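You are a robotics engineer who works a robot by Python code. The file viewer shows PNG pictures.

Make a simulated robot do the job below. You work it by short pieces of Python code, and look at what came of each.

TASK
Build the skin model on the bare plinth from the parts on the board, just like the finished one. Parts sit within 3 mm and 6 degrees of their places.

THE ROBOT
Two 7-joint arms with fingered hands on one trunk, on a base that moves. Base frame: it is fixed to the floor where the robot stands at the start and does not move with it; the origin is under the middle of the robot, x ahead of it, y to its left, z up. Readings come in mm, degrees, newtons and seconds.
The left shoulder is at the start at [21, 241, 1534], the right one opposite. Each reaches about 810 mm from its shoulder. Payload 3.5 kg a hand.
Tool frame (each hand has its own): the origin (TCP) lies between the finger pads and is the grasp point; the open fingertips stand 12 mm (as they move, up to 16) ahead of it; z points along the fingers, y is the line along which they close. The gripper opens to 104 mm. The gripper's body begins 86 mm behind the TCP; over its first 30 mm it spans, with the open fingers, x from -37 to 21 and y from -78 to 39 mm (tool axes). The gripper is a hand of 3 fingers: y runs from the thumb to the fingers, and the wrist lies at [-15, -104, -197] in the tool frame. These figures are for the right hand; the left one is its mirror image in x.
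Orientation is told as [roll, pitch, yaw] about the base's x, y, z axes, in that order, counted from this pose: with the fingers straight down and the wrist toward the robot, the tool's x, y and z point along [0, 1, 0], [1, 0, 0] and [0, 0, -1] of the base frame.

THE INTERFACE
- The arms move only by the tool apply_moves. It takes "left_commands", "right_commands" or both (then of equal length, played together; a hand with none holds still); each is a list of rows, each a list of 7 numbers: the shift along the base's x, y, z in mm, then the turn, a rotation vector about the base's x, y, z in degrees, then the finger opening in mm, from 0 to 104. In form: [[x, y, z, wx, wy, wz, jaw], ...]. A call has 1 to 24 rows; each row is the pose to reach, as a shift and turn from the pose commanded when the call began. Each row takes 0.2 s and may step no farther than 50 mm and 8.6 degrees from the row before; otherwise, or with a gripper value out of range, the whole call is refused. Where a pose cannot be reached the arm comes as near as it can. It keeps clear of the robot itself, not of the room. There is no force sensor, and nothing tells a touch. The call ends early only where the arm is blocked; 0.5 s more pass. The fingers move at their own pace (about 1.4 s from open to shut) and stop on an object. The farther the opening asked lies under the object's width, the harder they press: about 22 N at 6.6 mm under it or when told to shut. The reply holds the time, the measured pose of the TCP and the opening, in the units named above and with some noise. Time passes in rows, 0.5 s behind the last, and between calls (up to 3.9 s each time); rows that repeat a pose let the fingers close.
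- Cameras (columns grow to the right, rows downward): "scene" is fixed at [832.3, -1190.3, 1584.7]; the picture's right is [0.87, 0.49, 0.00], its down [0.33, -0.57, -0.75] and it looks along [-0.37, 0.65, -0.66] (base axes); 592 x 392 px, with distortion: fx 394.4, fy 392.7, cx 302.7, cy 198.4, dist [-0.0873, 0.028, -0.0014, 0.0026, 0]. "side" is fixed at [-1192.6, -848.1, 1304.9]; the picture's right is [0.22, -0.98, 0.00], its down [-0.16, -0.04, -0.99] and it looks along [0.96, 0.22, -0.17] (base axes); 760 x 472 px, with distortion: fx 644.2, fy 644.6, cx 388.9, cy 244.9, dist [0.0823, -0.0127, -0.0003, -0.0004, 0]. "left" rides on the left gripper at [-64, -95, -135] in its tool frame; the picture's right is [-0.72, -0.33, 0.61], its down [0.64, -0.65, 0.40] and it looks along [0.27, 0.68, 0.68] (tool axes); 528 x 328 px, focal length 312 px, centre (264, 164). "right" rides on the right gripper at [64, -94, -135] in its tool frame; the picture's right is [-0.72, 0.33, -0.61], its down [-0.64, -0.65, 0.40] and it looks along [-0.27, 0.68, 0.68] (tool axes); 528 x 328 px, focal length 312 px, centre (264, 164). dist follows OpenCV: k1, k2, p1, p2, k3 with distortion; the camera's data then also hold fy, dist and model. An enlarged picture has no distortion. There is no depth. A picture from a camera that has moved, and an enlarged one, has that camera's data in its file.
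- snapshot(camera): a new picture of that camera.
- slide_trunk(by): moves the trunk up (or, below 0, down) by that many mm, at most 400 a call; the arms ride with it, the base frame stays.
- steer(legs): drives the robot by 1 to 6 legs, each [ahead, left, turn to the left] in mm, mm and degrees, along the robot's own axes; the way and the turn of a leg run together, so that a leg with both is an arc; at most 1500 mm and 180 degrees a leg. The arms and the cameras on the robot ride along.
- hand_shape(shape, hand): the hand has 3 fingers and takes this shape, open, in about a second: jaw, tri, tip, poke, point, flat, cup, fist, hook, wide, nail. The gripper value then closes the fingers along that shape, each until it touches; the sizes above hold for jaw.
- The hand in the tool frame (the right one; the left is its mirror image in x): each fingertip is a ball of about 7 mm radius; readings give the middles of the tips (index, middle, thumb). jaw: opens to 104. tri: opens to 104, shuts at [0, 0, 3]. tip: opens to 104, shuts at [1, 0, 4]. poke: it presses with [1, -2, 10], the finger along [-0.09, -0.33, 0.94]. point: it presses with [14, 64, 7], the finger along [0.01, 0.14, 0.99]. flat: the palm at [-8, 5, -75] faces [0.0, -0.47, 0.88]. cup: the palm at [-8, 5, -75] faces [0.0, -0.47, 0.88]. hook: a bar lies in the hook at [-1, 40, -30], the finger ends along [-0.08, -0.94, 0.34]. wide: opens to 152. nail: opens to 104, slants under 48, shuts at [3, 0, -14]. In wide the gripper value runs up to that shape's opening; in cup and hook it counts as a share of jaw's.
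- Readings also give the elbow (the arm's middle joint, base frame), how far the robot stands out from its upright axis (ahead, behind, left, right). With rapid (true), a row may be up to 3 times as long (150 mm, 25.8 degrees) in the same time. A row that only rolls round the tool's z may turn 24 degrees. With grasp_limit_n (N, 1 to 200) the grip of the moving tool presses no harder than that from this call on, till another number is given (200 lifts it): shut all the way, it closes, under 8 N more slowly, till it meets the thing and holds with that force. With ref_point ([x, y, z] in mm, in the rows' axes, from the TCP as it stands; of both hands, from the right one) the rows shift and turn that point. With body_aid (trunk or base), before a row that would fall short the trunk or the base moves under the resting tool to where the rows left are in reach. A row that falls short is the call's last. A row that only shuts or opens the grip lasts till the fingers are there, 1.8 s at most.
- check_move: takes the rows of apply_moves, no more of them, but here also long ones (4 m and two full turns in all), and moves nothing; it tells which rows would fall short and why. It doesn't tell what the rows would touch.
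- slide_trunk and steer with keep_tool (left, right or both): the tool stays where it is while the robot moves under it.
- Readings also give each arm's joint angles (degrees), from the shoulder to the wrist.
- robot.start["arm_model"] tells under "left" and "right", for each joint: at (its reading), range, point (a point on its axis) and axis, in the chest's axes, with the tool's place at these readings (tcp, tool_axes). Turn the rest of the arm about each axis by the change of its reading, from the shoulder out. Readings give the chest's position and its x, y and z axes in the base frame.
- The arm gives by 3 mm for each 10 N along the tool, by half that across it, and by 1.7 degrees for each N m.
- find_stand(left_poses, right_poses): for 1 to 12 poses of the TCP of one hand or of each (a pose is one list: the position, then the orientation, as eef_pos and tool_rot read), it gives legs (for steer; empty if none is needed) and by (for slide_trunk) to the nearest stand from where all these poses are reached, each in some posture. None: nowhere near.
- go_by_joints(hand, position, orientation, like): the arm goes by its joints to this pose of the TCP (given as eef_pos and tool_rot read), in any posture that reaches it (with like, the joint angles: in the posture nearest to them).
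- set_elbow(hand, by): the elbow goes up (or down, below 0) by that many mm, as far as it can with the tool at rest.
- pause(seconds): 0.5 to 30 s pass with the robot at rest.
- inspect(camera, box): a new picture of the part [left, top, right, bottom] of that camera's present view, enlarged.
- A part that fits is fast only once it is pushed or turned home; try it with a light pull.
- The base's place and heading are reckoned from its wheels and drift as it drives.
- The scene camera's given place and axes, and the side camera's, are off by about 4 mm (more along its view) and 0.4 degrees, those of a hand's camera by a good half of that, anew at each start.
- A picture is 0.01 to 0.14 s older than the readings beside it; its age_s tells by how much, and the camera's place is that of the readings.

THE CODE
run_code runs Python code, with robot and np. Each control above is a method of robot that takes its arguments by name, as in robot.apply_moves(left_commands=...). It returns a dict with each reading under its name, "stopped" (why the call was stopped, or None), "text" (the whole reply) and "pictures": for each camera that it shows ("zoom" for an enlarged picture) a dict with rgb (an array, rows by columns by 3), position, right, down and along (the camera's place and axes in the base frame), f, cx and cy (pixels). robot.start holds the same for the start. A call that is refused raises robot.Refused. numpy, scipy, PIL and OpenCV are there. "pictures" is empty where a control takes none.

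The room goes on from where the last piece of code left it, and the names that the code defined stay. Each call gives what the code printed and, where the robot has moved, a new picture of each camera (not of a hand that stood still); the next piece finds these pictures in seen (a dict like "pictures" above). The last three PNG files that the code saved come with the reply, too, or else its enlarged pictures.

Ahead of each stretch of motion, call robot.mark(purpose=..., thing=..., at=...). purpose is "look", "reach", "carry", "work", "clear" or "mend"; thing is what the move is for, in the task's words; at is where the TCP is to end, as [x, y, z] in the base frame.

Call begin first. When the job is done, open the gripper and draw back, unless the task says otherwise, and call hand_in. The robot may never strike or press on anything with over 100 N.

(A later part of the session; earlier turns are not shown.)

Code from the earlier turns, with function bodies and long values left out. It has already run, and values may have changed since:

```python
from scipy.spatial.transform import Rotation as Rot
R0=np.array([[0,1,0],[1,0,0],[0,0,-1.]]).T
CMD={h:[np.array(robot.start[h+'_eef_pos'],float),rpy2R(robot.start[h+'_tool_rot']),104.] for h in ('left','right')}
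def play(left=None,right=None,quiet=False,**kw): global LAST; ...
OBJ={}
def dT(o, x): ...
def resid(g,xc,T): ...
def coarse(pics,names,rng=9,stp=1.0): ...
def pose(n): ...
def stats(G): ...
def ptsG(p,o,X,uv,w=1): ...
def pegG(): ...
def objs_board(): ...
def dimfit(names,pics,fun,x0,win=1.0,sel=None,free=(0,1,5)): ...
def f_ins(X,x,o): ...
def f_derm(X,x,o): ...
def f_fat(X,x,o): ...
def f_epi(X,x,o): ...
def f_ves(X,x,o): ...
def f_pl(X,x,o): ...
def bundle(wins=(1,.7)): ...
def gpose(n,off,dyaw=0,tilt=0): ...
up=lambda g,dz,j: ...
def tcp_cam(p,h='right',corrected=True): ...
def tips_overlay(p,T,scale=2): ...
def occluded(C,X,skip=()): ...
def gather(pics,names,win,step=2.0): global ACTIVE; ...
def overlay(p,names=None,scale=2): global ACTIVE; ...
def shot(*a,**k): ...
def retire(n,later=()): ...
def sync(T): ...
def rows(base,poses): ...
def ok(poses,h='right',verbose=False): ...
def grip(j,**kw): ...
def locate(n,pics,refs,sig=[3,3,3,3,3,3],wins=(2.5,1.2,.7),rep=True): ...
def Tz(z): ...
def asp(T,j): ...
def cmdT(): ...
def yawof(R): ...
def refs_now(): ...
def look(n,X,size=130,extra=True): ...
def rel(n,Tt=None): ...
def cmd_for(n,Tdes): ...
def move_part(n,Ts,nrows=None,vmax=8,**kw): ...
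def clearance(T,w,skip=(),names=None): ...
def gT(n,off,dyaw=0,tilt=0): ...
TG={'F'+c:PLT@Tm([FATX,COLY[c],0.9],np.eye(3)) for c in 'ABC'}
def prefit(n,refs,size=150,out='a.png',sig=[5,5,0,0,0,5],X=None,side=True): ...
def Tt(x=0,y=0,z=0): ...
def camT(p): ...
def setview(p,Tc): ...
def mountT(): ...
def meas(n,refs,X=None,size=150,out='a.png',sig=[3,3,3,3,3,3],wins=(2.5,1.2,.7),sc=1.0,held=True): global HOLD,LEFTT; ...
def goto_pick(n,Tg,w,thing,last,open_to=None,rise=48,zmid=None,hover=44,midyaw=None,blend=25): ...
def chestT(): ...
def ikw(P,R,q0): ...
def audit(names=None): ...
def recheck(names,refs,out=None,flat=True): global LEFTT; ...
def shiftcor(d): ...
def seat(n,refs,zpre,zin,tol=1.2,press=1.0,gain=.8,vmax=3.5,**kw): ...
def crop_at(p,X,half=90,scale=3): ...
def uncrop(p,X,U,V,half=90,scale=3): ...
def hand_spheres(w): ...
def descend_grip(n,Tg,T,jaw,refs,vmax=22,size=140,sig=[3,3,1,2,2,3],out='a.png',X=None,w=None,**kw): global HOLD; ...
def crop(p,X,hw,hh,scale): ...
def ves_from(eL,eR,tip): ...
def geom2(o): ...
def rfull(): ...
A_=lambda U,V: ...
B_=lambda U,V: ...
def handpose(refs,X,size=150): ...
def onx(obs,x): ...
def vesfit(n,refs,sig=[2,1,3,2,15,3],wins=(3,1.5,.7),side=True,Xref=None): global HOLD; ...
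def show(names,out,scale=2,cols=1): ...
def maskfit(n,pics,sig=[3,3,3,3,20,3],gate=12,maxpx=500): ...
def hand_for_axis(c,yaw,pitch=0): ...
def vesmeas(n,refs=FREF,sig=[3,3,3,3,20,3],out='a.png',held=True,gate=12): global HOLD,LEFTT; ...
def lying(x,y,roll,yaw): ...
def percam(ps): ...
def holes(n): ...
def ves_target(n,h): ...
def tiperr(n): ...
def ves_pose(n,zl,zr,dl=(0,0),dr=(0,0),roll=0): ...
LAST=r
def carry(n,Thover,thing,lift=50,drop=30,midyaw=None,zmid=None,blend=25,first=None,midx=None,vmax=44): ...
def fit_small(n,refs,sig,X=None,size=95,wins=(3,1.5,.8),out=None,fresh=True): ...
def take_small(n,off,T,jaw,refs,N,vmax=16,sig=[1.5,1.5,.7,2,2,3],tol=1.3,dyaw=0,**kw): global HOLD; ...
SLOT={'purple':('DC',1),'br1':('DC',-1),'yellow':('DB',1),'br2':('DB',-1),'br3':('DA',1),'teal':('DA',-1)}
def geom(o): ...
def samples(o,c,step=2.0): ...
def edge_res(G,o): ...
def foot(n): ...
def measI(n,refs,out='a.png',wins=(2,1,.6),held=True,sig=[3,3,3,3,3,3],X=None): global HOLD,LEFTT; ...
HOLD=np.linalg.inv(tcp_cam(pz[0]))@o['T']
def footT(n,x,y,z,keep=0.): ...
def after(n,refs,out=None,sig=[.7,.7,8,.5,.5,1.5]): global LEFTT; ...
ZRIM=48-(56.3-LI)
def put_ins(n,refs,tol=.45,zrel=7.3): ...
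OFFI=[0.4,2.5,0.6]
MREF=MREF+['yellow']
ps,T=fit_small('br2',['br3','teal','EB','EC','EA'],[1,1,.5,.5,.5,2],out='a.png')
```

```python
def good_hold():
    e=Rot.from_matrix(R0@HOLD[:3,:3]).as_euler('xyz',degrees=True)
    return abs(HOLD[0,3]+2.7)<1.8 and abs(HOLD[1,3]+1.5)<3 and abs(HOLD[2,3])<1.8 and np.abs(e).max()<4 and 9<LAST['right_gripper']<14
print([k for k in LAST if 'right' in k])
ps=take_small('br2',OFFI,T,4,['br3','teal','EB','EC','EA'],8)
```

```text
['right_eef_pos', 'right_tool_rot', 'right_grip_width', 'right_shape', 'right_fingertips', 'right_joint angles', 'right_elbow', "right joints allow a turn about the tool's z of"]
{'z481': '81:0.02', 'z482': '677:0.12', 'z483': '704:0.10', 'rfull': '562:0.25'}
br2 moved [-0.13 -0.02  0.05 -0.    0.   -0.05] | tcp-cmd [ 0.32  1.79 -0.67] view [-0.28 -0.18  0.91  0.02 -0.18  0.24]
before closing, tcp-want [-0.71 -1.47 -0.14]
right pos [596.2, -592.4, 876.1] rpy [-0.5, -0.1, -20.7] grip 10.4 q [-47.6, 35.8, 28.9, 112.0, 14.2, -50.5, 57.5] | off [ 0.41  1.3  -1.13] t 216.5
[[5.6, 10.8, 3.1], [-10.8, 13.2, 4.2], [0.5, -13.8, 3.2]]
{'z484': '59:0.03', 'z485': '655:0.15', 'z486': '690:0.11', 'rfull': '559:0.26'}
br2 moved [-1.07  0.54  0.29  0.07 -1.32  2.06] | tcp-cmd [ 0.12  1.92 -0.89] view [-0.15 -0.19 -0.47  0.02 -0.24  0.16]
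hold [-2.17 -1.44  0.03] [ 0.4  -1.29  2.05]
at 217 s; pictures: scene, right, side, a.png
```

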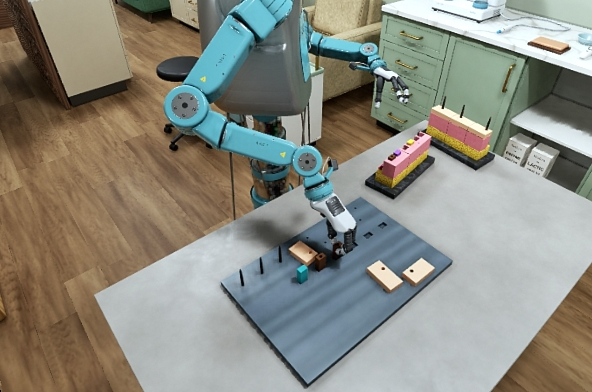

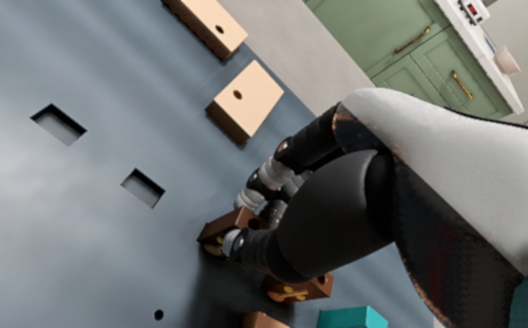

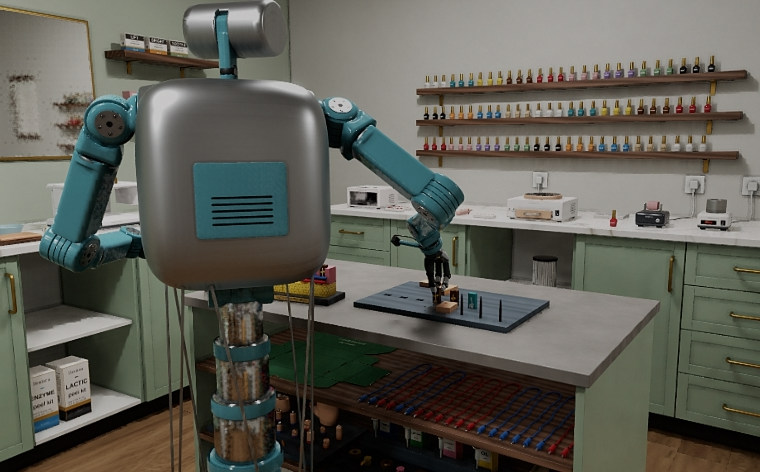

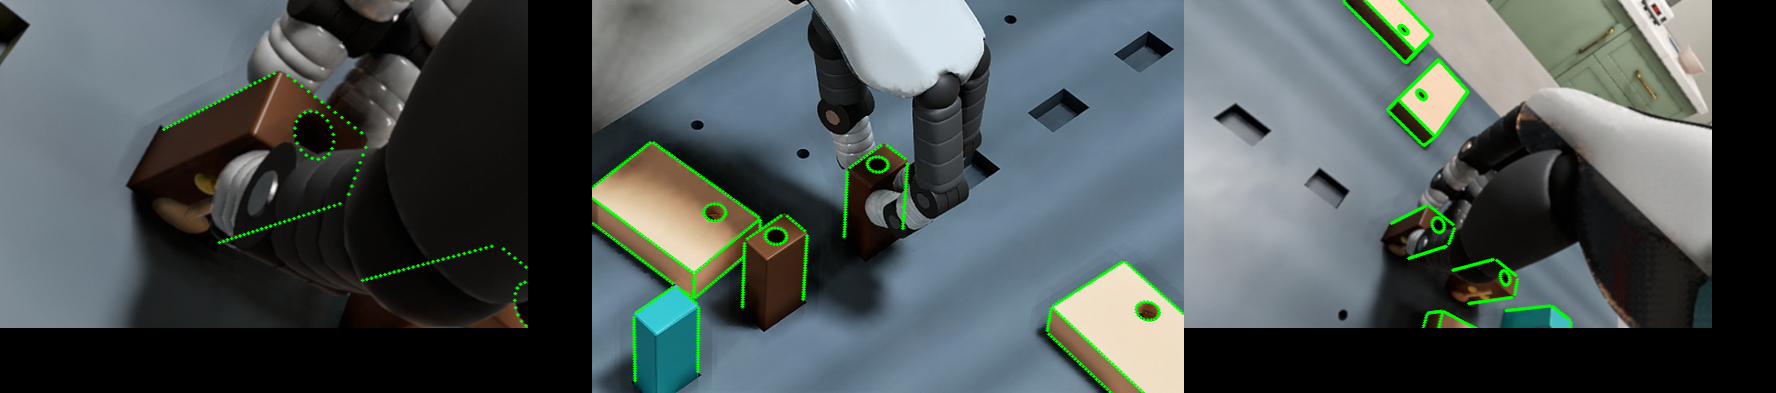

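```python
r=carry('br2',TG['br2']@Tt(.8,-.8,ZRIM+7),'second brown follicle insert',lift=60,drop=18,first=[3,9,20],midx=630)
ps=measI('br2',MREF,wins=(3.5,2,1,.6))
```

```text
right pos [615.6, -180.3, 979.7] rpy [-0.2, 1.3, -14.1] grip 9.7 q [21.3, 18.9, -33.7, 115.5, -9.5, -111.7, 71.2] | off [-1.15  1.25 -0.63] t 220.2
{'z487': '128:0.03', 'z488': '141:0.08', 'z489': '129:0.06', 'z491': '129:0.06'}
slip in hand [-0.42  0.07  0.08] [0.52 0.77 1.23] tcp-cmd [-0.29  3.1  -0.1 ]
rel [-1.36 -0.17 50.86  0.87  0.45  1.15] foot [-1.79  0.62 50.86]
at 220 s; pictures: scene, right, side, a.png
```

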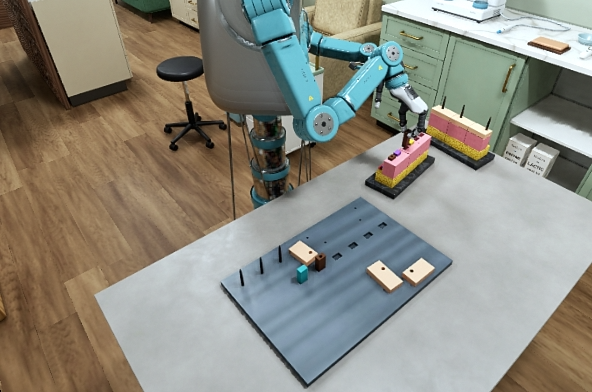

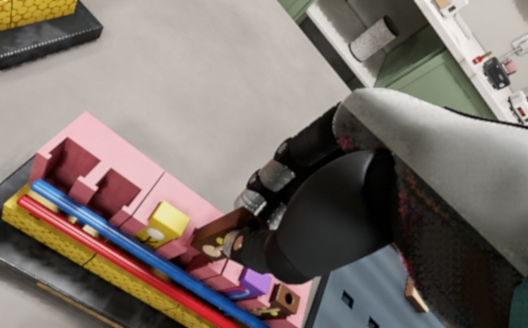

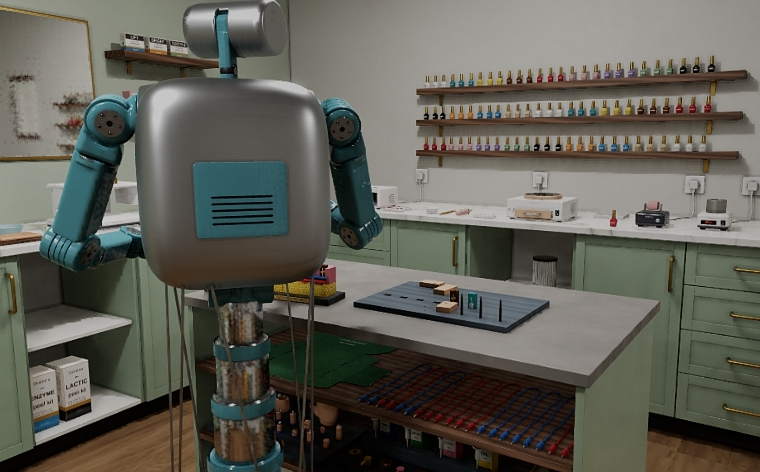

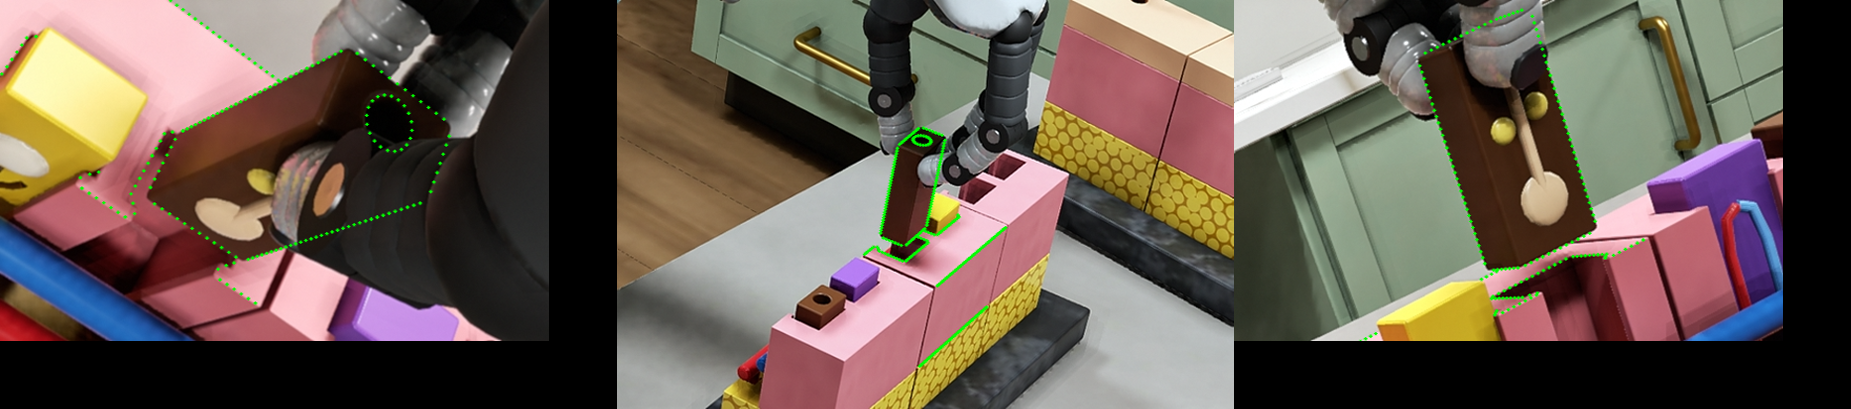

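```python
ps=put_ins('br2',MREF)
```

```text
{'z492': '127:0.04', 'z493': '138:0.23', 'z494': '128:0.05', 'z496': '122:0.05'}
slip in hand [ 0.07 -0.04 -0.19] [-0.06 -0.06  0.08] tcp-cmd [ 0.44  2.68 -0.12]
rel [ 0.53 -0.32 46.25 -0.04  0.28  0.42] foot [ 0.27 -0.36 46.25]
{'z497': '108:0.05', 'z498': '109:0.17', 'z499': '109:0.05', 'z501': '118:0.05'}
slip in hand [-0.02 -0.03 -0.03] [-0.1  -0.05 -0.1 ] tcp-cmd [0.47 2.52 0.42]
rel [ 0.46 -0.35 39.71 -0.12  0.21  0.31] foot [ 0.26 -0.46 39.71]
right pos [618.0, -181.3, 935.8] rpy [-0.9, 1.1, -14.9] grip 9.6 q [18.4, 18.4, -34.8, 109.1, -11.7, -104.6, 74.0] | off [ 0.47 -0.17 -0.47] t 223.3
{'z502': '81:0.14', 'z503': '55:0.06', 'z504': '71:0.09', 'z506': '87:0.09'}
slip in hand [-0.12  0.05  0.15] [-0.09 -0.16 -0.05] tcp-cmd [ 1.51  2.71 -0.05]
rel [ 1.08  0.27  6.8  -0.3   0.04  0.24] foot [1.05 0.   6.8 ]
at 223 s; pictures: scene, right, side, a.png
```

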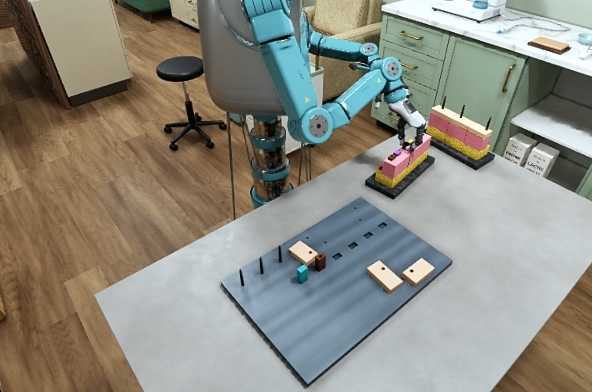

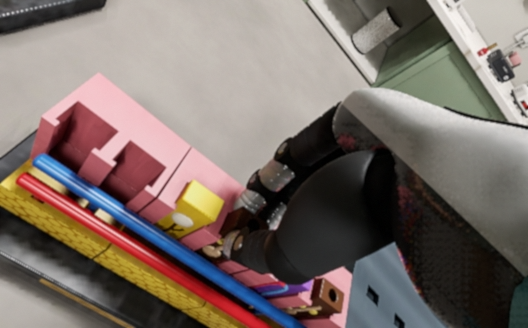

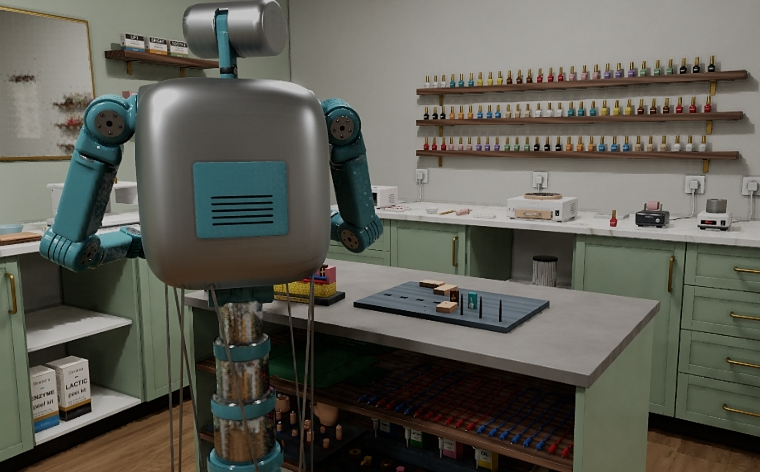

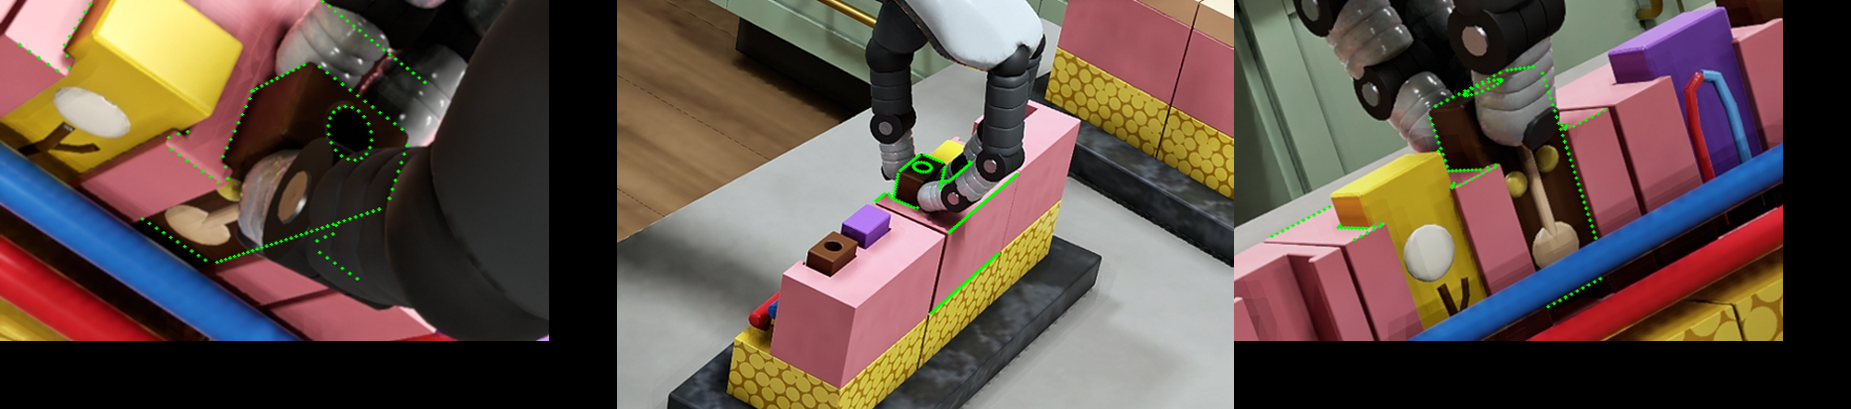

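```python
print(clearance(gT('br3',OFFI),30,skip=('br3',)))
r=goto_pick('br3',gT('br3',OFFI),30,'third brown follicle insert','second brown follicle insert',open_to=26,rise=32,hover=28,zmid=962)
recheck(['DB'],['FA','FB','FC','PL','red','blue','DA','DC'])
after('br2',MREF,'b.png'); MREF=MREF+['br2']
ps,T=fit_small('br3',['teal','EB','EC','EA','h1'],[1,1,.5,.5,.5,2],out='a.png')
```

```text
{}
right pos [577.4, -645.0, 904.3] rpy [0.2, -0.1, -19.5] grip 29.0 q [-51.0, 28.4, 42.9, 111.5, 28.9, -47.6, 36.5] | off [ 0.95 -0.76  0.09] t 228.2
placed DB [-0.26  0.8   0.03  0.16  0.09  0.19]
{'z507': '1626:0.20', 'z508': '1290:0.17', 'z509': '739:0.14'}
{'z510': '65:0.08', 'z511': '89:0.10'}
placed br2 [ 0.35  0.3  -0.1   0.32 -0.3   0.4 ]
{'z513': '128:0.03', 'z514': '536:0.16', 'z515': '920:0.10', 'rfull': '634:0.28'}
br3 moved [-0.01 -0.11  0.22  0.11 -0.12 -1.32] | tcp-cmd [ 1.01  0.71 -0.01] view [ 0.01 -0.   -0.23  0.1  -0.13  0.09]
at 228 s; pictures: scene, right, side, b.png, a.png
```

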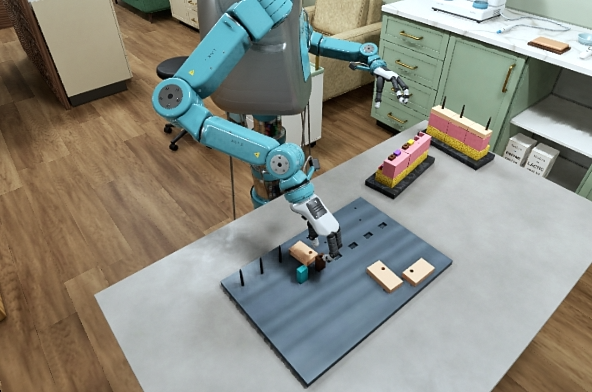

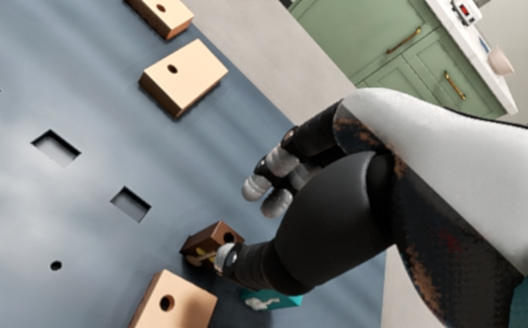

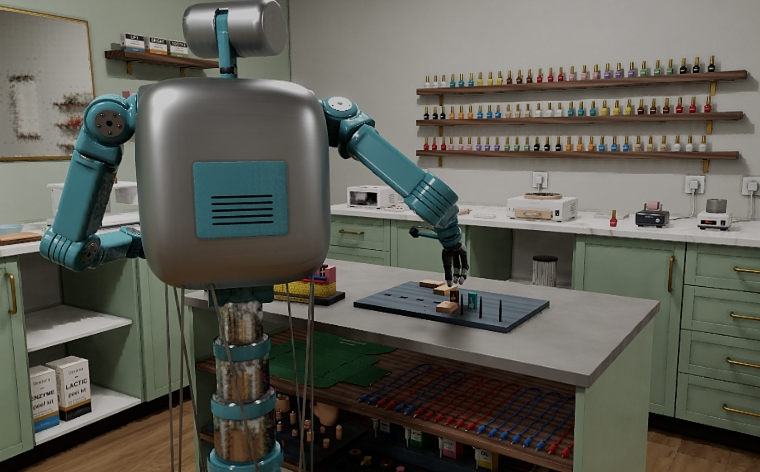

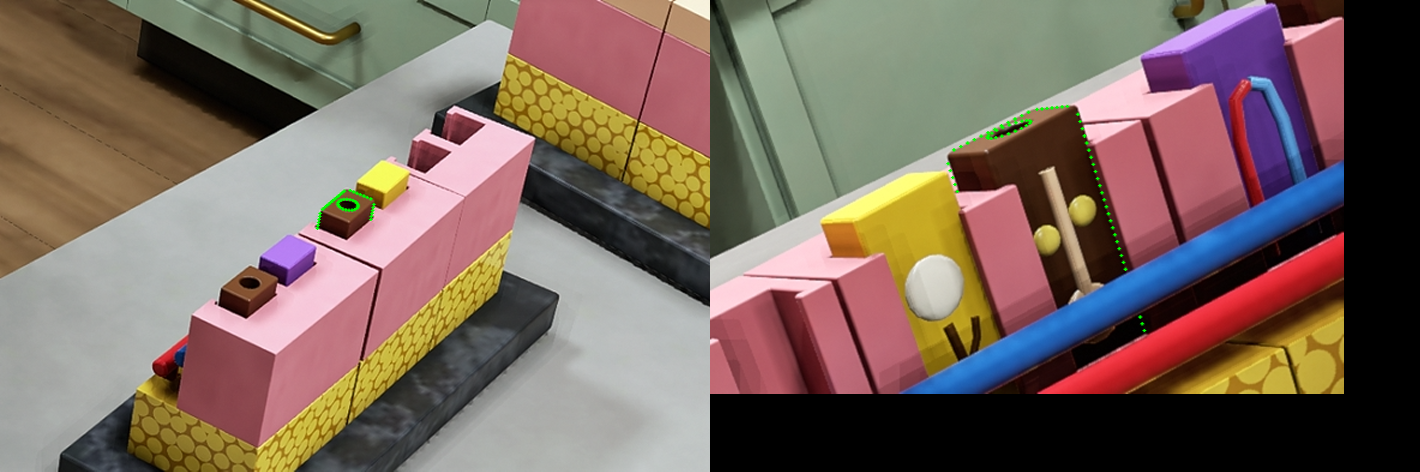

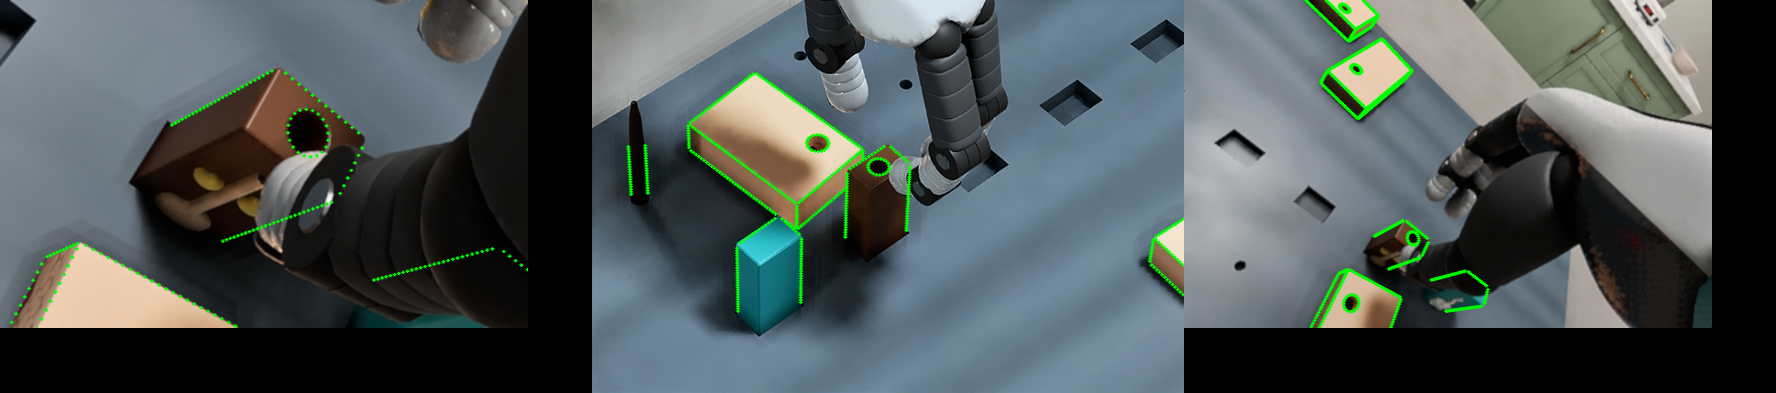

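```python
def good_hold():
    e=Rot.from_matrix(R0@HOLD[:3,:3]).as_euler('xyz',degrees=True)
    return abs(HOLD[0,3]+2.7)<1.8 and abs(HOLD[1,3]+1.5)<3 and abs(HOLD[2,3])<1.8 and np.abs(e).max()<4 and 9<LAST['right_grip_width']<14
ps=take_small('br3',OFFI,T,4,['teal','EB','EC','EA','h1'],8)
if ps is not None and good_hold():
    r=carry('br3',TG['br3']@Tt(.8,-.8,ZRIM+7),'third brown follicle insert',lift=64,drop=18,first=[3,9,20],midx=630)
    ps=measI('br3',MREF,wins=(3.5,2,1,.6),out='b.png')
```

```text
{'z516': '125:0.05', 'z517': '514:0.16', 'z518': '775:0.11', 'rfull': '546:0.23'}
br3 moved [-0.03  0.08  0.11 -0.    0.01 -0.04] | tcp-cmd [ 0.95  2.06 -1.11] view [-0.4  -0.64  0.35  0.07 -0.19  0.12]
before closing, tcp-want [-0.08  1.38 -1.09]
right pos [576.4, -645.4, 877.2] rpy [-0.5, -0.1, -20.9] grip 8.9 q [-47.2, 26.7, 39.7, 107.4, 24.4, -45.9, 37.0] | off [ 0.88  0.76 -0.12] t 230.8
[[6.7, 14.0, 4.2], [-10.8, 12.6, 5.0], [0.6, -12.3, 2.7]]
{'z519': '122:0.06', 'z520': '489:0.16', 'z521': '804:0.11', 'rfull': '540:0.22'}
br3 moved [ 1.01 -0.44  0.31  0.01  1.58 -2.45] | tcp-cmd [ 1.21  1.77 -0.39] view [-1.   -0.42  1.31  0.09 -0.16  0.16]
hold [-2.56  0.41  0.7 ] [ 0.34  1.55 -2.51]
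at 231 s; pictures: scene, right, side, a.png
```

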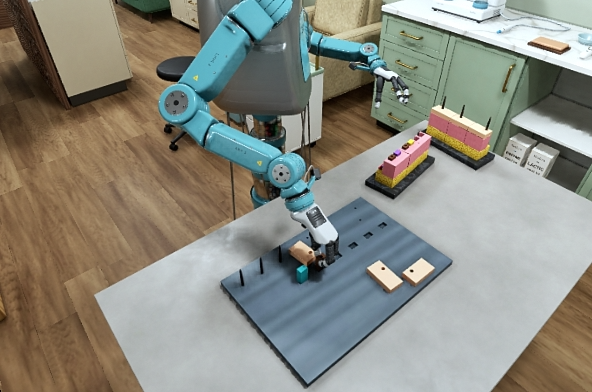

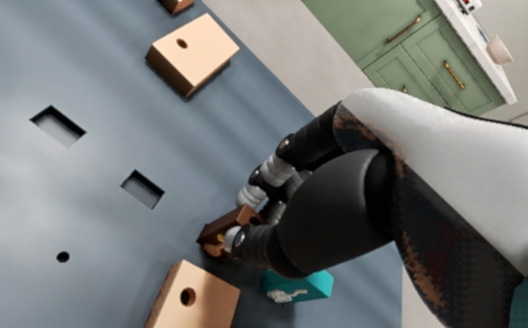

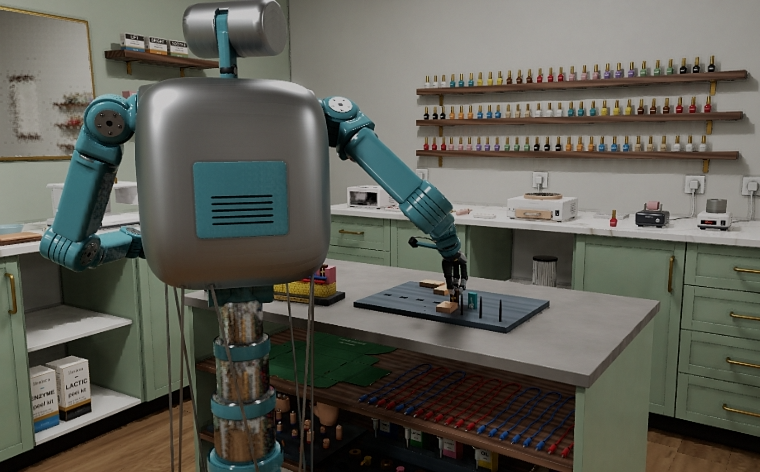

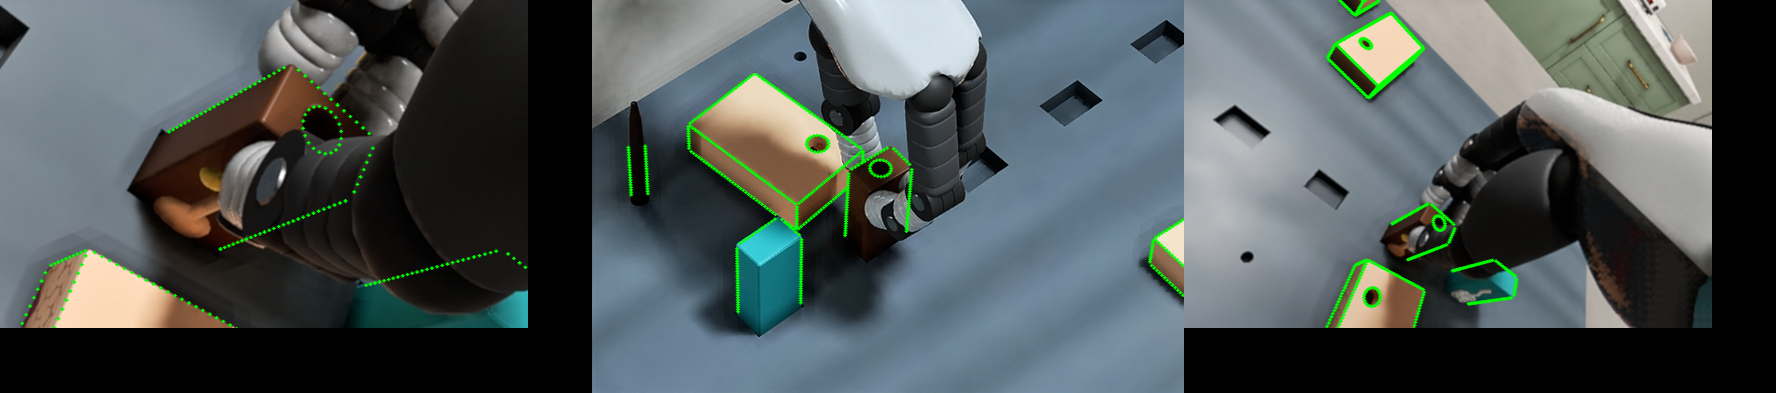

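```python
r=carry('br3',TG['br3']@Tt(.5,-.5,ZRIM+7),'third brown follicle insert',lift=64,drop=18,first=[3,9,20],midx=630)
ps=measI('br3',MREF,wins=(3.5,2,1,.6),out='b.png')
```

```text
right pos [634.9, -81.6, 981.7] rpy [-0.2, -1.5, -10.1] grip 6.8 q [29.5, 3.2, -35.3, 96.4, -19.8, -104.5, 66.0] | off [0.22 3.52 0.56] t 235.2
{'z522': '133:0.06', 'z523': '150:0.22', 'z524': '134:0.09', 'z526': '131:0.09'}
slip in hand [ 0.18 -0.17 -0.5 ] [-0.44  0.07 -0.23] tcp-cmd [1.16 4.49 1.17]
rel [ 0.05  1.54 51.55 -0.03 -0.04 -0.23] foot [ 0.09  1.51 51.55]
at 235 s; pictures: scene, right, side, b.png
```

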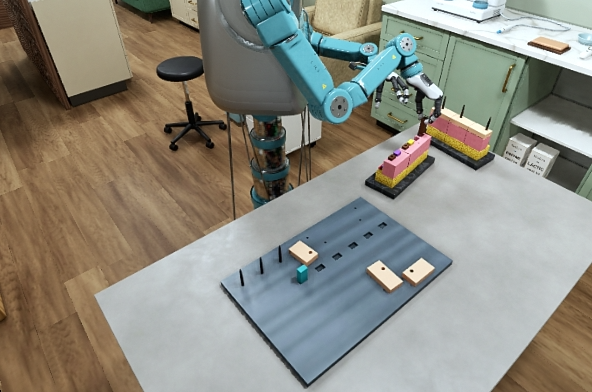

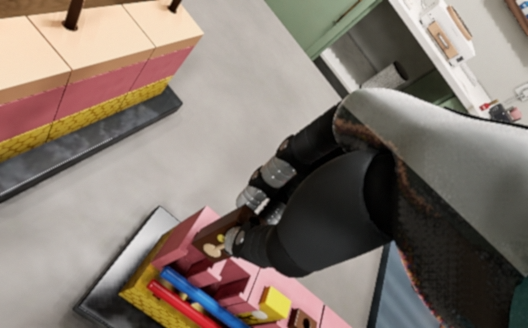

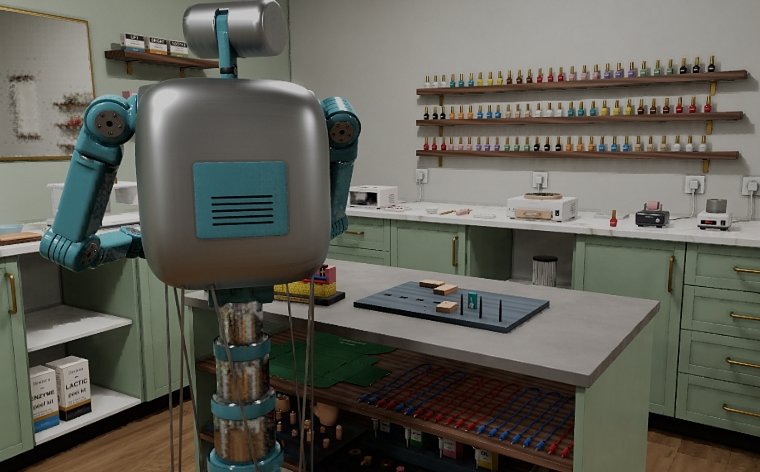

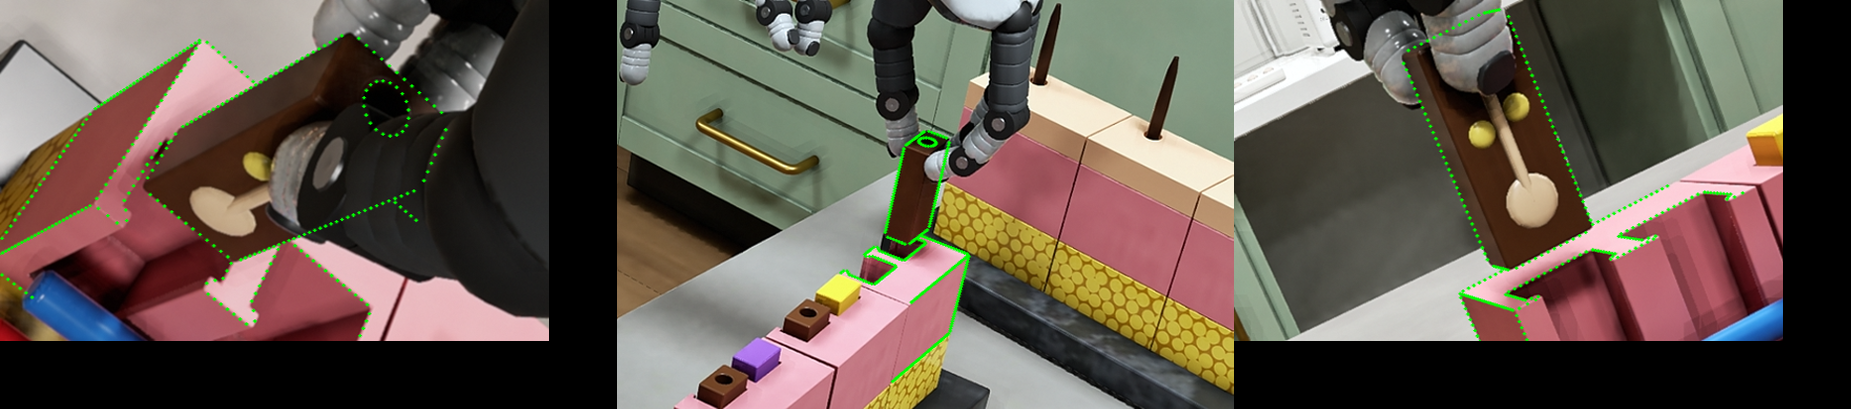

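```python
ps=put_ins('br3',MREF)
```

```text
{'z527': '135:0.06', 'z528': '149:0.28', 'z529': '132:0.21', 'z531': '133:0.11'}
slip in hand [-0.67  0.21  0.63] [ 0.09 -0.32 -0.15] tcp-cmd [ 2.22  4.28 -1.07]
rel [ 0.41  0.53 44.83 -0.87 -0.26 -1.  ] foot [ 0.63 -0.28 44.84]
{'z532': '135:0.05', 'z533': '150:0.11', 'z534': '135:0.08', 'z536': '130:0.08'}
slip in hand [ 0.74 -0.26 -0.93] [-0.08  0.35 -0.29] tcp-cmd [0.57 3.34 0.9 ]
rel [-0.5  -1.22 46.69  0.06 -0.04  0.12] foot [-0.46 -1.17 46.69]
{'z537': '133:0.04', 'z538': '150:0.09', 'z539': '127:0.07', 'z541': '130:0.07'}
slip in hand [-0.03  0.04  0.03] [-0.02  0.01 -0.21] tcp-cmd [0.89 2.81 0.65]
rel [ 0.23 -0.79 45.48  0.01 -0.04 -0.1 ] foot [ 0.27 -0.78 45.48]
{'z542': '138:0.06', 'z543': '150:0.17', 'z544': '126:0.09', 'z546': '135:0.09'}
slip in hand [ 0.18 -0.06 -0.12] [0.03 0.11 0.  ] tcp-cmd [1.05 2.39 0.57]
rel [ 0.48 -0.68 45.5   0.07  0.07 -0.1 ] foot [ 0.41 -0.62 45.5 ]
NOT LINED UP
at 237 s; pictures: scene, right, side, a.png
```

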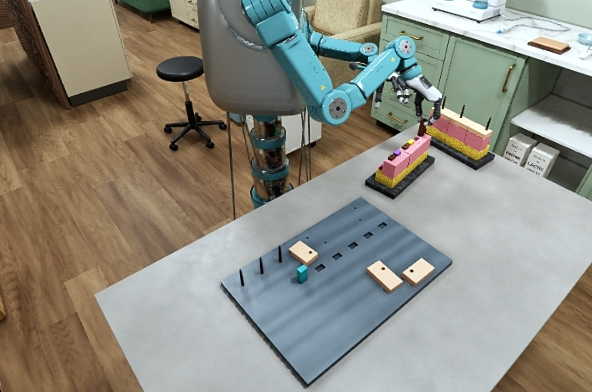

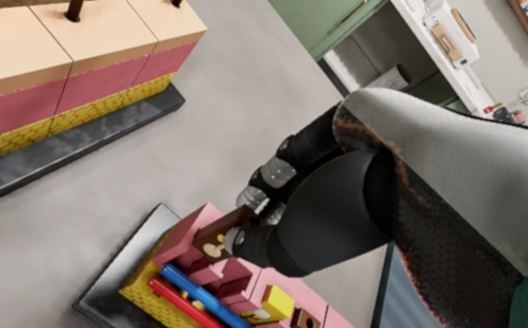

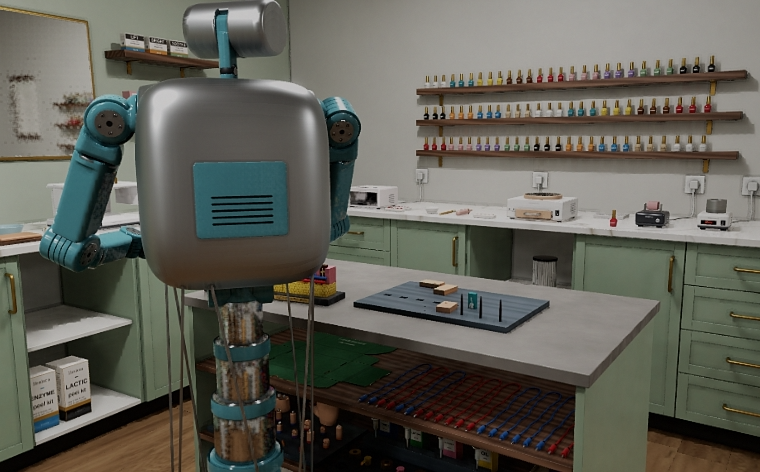

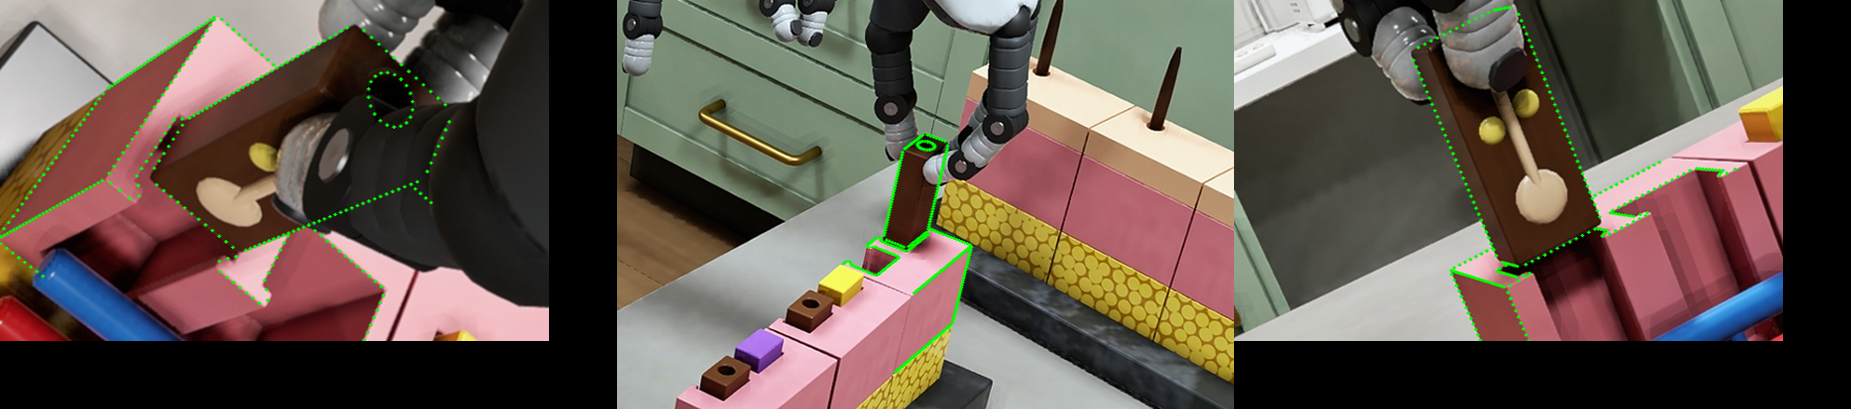

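```python
def finish_ins(n,refs,zrel=7.3):
    if foot(n)[2]>ZRIM-2.5 or np.abs(rel(n)[3:5]).max()>2: print('NOT IN'); return
    f_=foot(n); move_part(n,[footT(n,f_[0]*.5,f_[1]*.5,zrel-HOLD[2,3],.5)],vmax=9)
    return measI(n,refs,sig=[1,1,3,.5,.5,1])
def enter(n,refs,x=0,y=0):
    j=CMD['right'][2]; Ts=[footT(n,x,y,min(foot(n)[2],ZRIM+.9),1),footT(n,x,y,ZRIM-2,1),footT(n,x,y,ZRIM-5,1)]
    play(right=[asp(cmd_for(n,T_),j) for T_ in Ts],quiet=True); OBJ[n]['T']=Ts[-1]; return measI(n,refs)
enter('br3',MREF,0.05,0.05)
ps=finish_ins('br3',MREF)
```

```text
{'z547': '125:0.10', 'z548': '115:0.23', 'z549': '112:0.07', 'z551': '124:0.13'}
slip in hand [-0.26  0.25  0.27] [-0.94 -0.18 -0.23] tcp-cmd [1.36 3.03 0.06]
rel [ 0.03  0.94 38.96 -0.78 -0.1  -0.25] foot [ 0.12  0.22 38.97]
right pos [634.9, -85.7, 935.7] rpy [0.2, -1.3, -9.3] grip 8.8 q [26.4, 4.5, -36.5, 91.8, -19.4, -96.9, 69.8] | off [ 0.63 -0.78 -1.09] t 239.7
{'z552': '55:0.16', 'z553': '52:0.15', 'z554': '28:0.12', 'z556': '49:0.16'}
slip in hand [-0.44 -0.27  0.4 ] [ 0.26 -0.19  0.83] tcp-cmd [ 1.11  2.79 -0.4 ]
rel [-0.64 -0.09  5.91 -0.27  0.26  0.5 ] foot [-0.87 -0.33  5.91]
at 240 s; pictures: scene, right, side, a.png
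```

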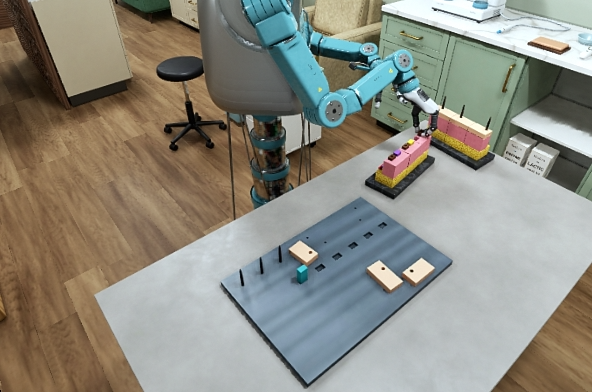

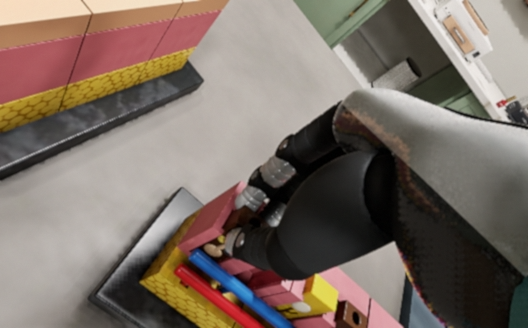

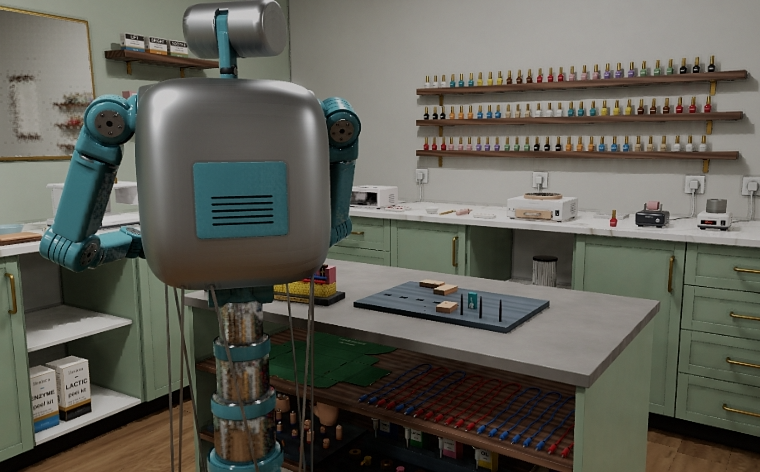

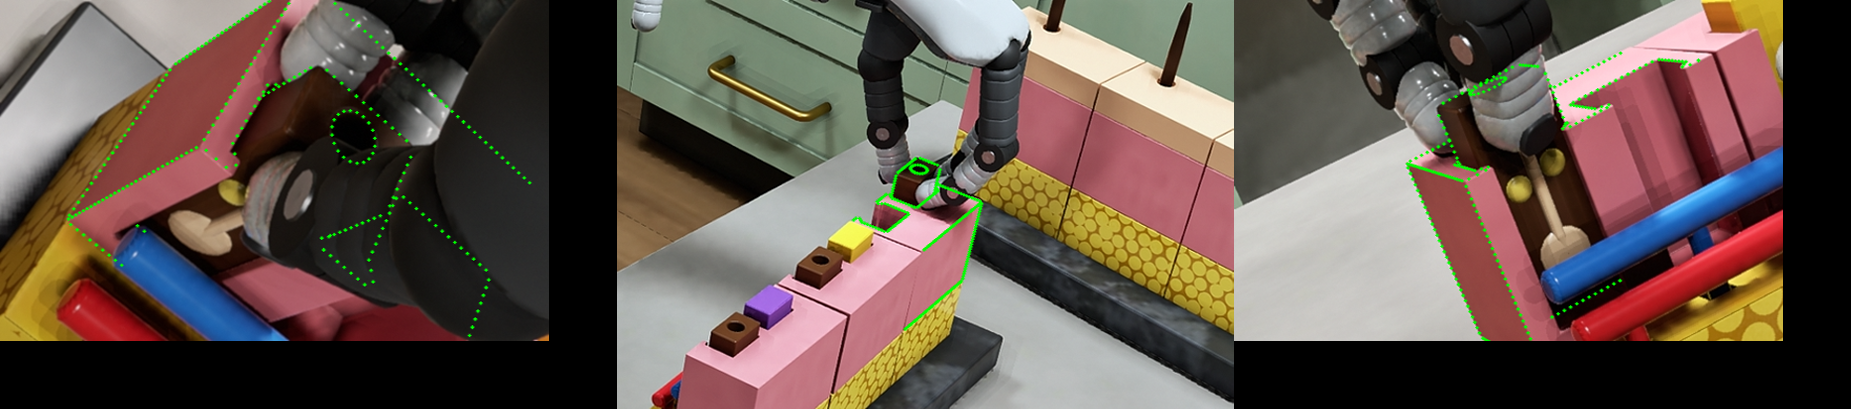

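```python
print(clearance(gT('teal',OFFI),30,skip=('teal',)))
r=goto_pick('teal',gT('teal',OFFI),30,'teal insert','third brown follicle insert',open_to=26,rise=32,hover=28,zmid=964)
recheck(['DA'],['FA','FB','FC','PL','red','blue','DB','DC'])
for n in('br3','teal'): TG[n]=OBJ['DA']['T']@Tt(-9.6,15.1*SLOT[n][1],56.3)
after('br3',MREF,'b.png'); MREF=MREF+['br3']
ps,T=fit_small('teal',['EB','EC','EA','h1','h2'],[1,1,.5,.5,.5,2],out='a.png')
```

```text
{}
right pos [556.7, -698.1, 904.3] rpy [-0.2, 0.1, -18.7] grip 30.9 q [-49.5, 23.2, 52.0, 104.5, 41.6, -45.7, 15.7] | off [-0.13 -1.13  0.2 ] t 244.9
placed DA [-0.25  0.22 -0.06  0.04 -0.19  0.12]
{'z557': '1592:0.22', 'z558': '1053:0.16', 'z559': '688:0.11'}
{'z560': '65:0.18', 'z561': '61:0.04'}
placed br3 [ 0.09  0.35 -0.04  0.04 -0.08 -0.08]
{'z563': '72:0.08', 'z564': '234:0.09', 'z565': '929:0.09', 'rfull': '430:0.12'}
teal moved [-0.02  0.02  0.55  0.09  0.36 -1.75] | tcp-cmd [-0.13 -0.85 -1.25] view [-0.69  0.46 -0.18  0.22 -0.08  0.03]
at 245 s; pictures: scene, right, side, b.png, a.png
```

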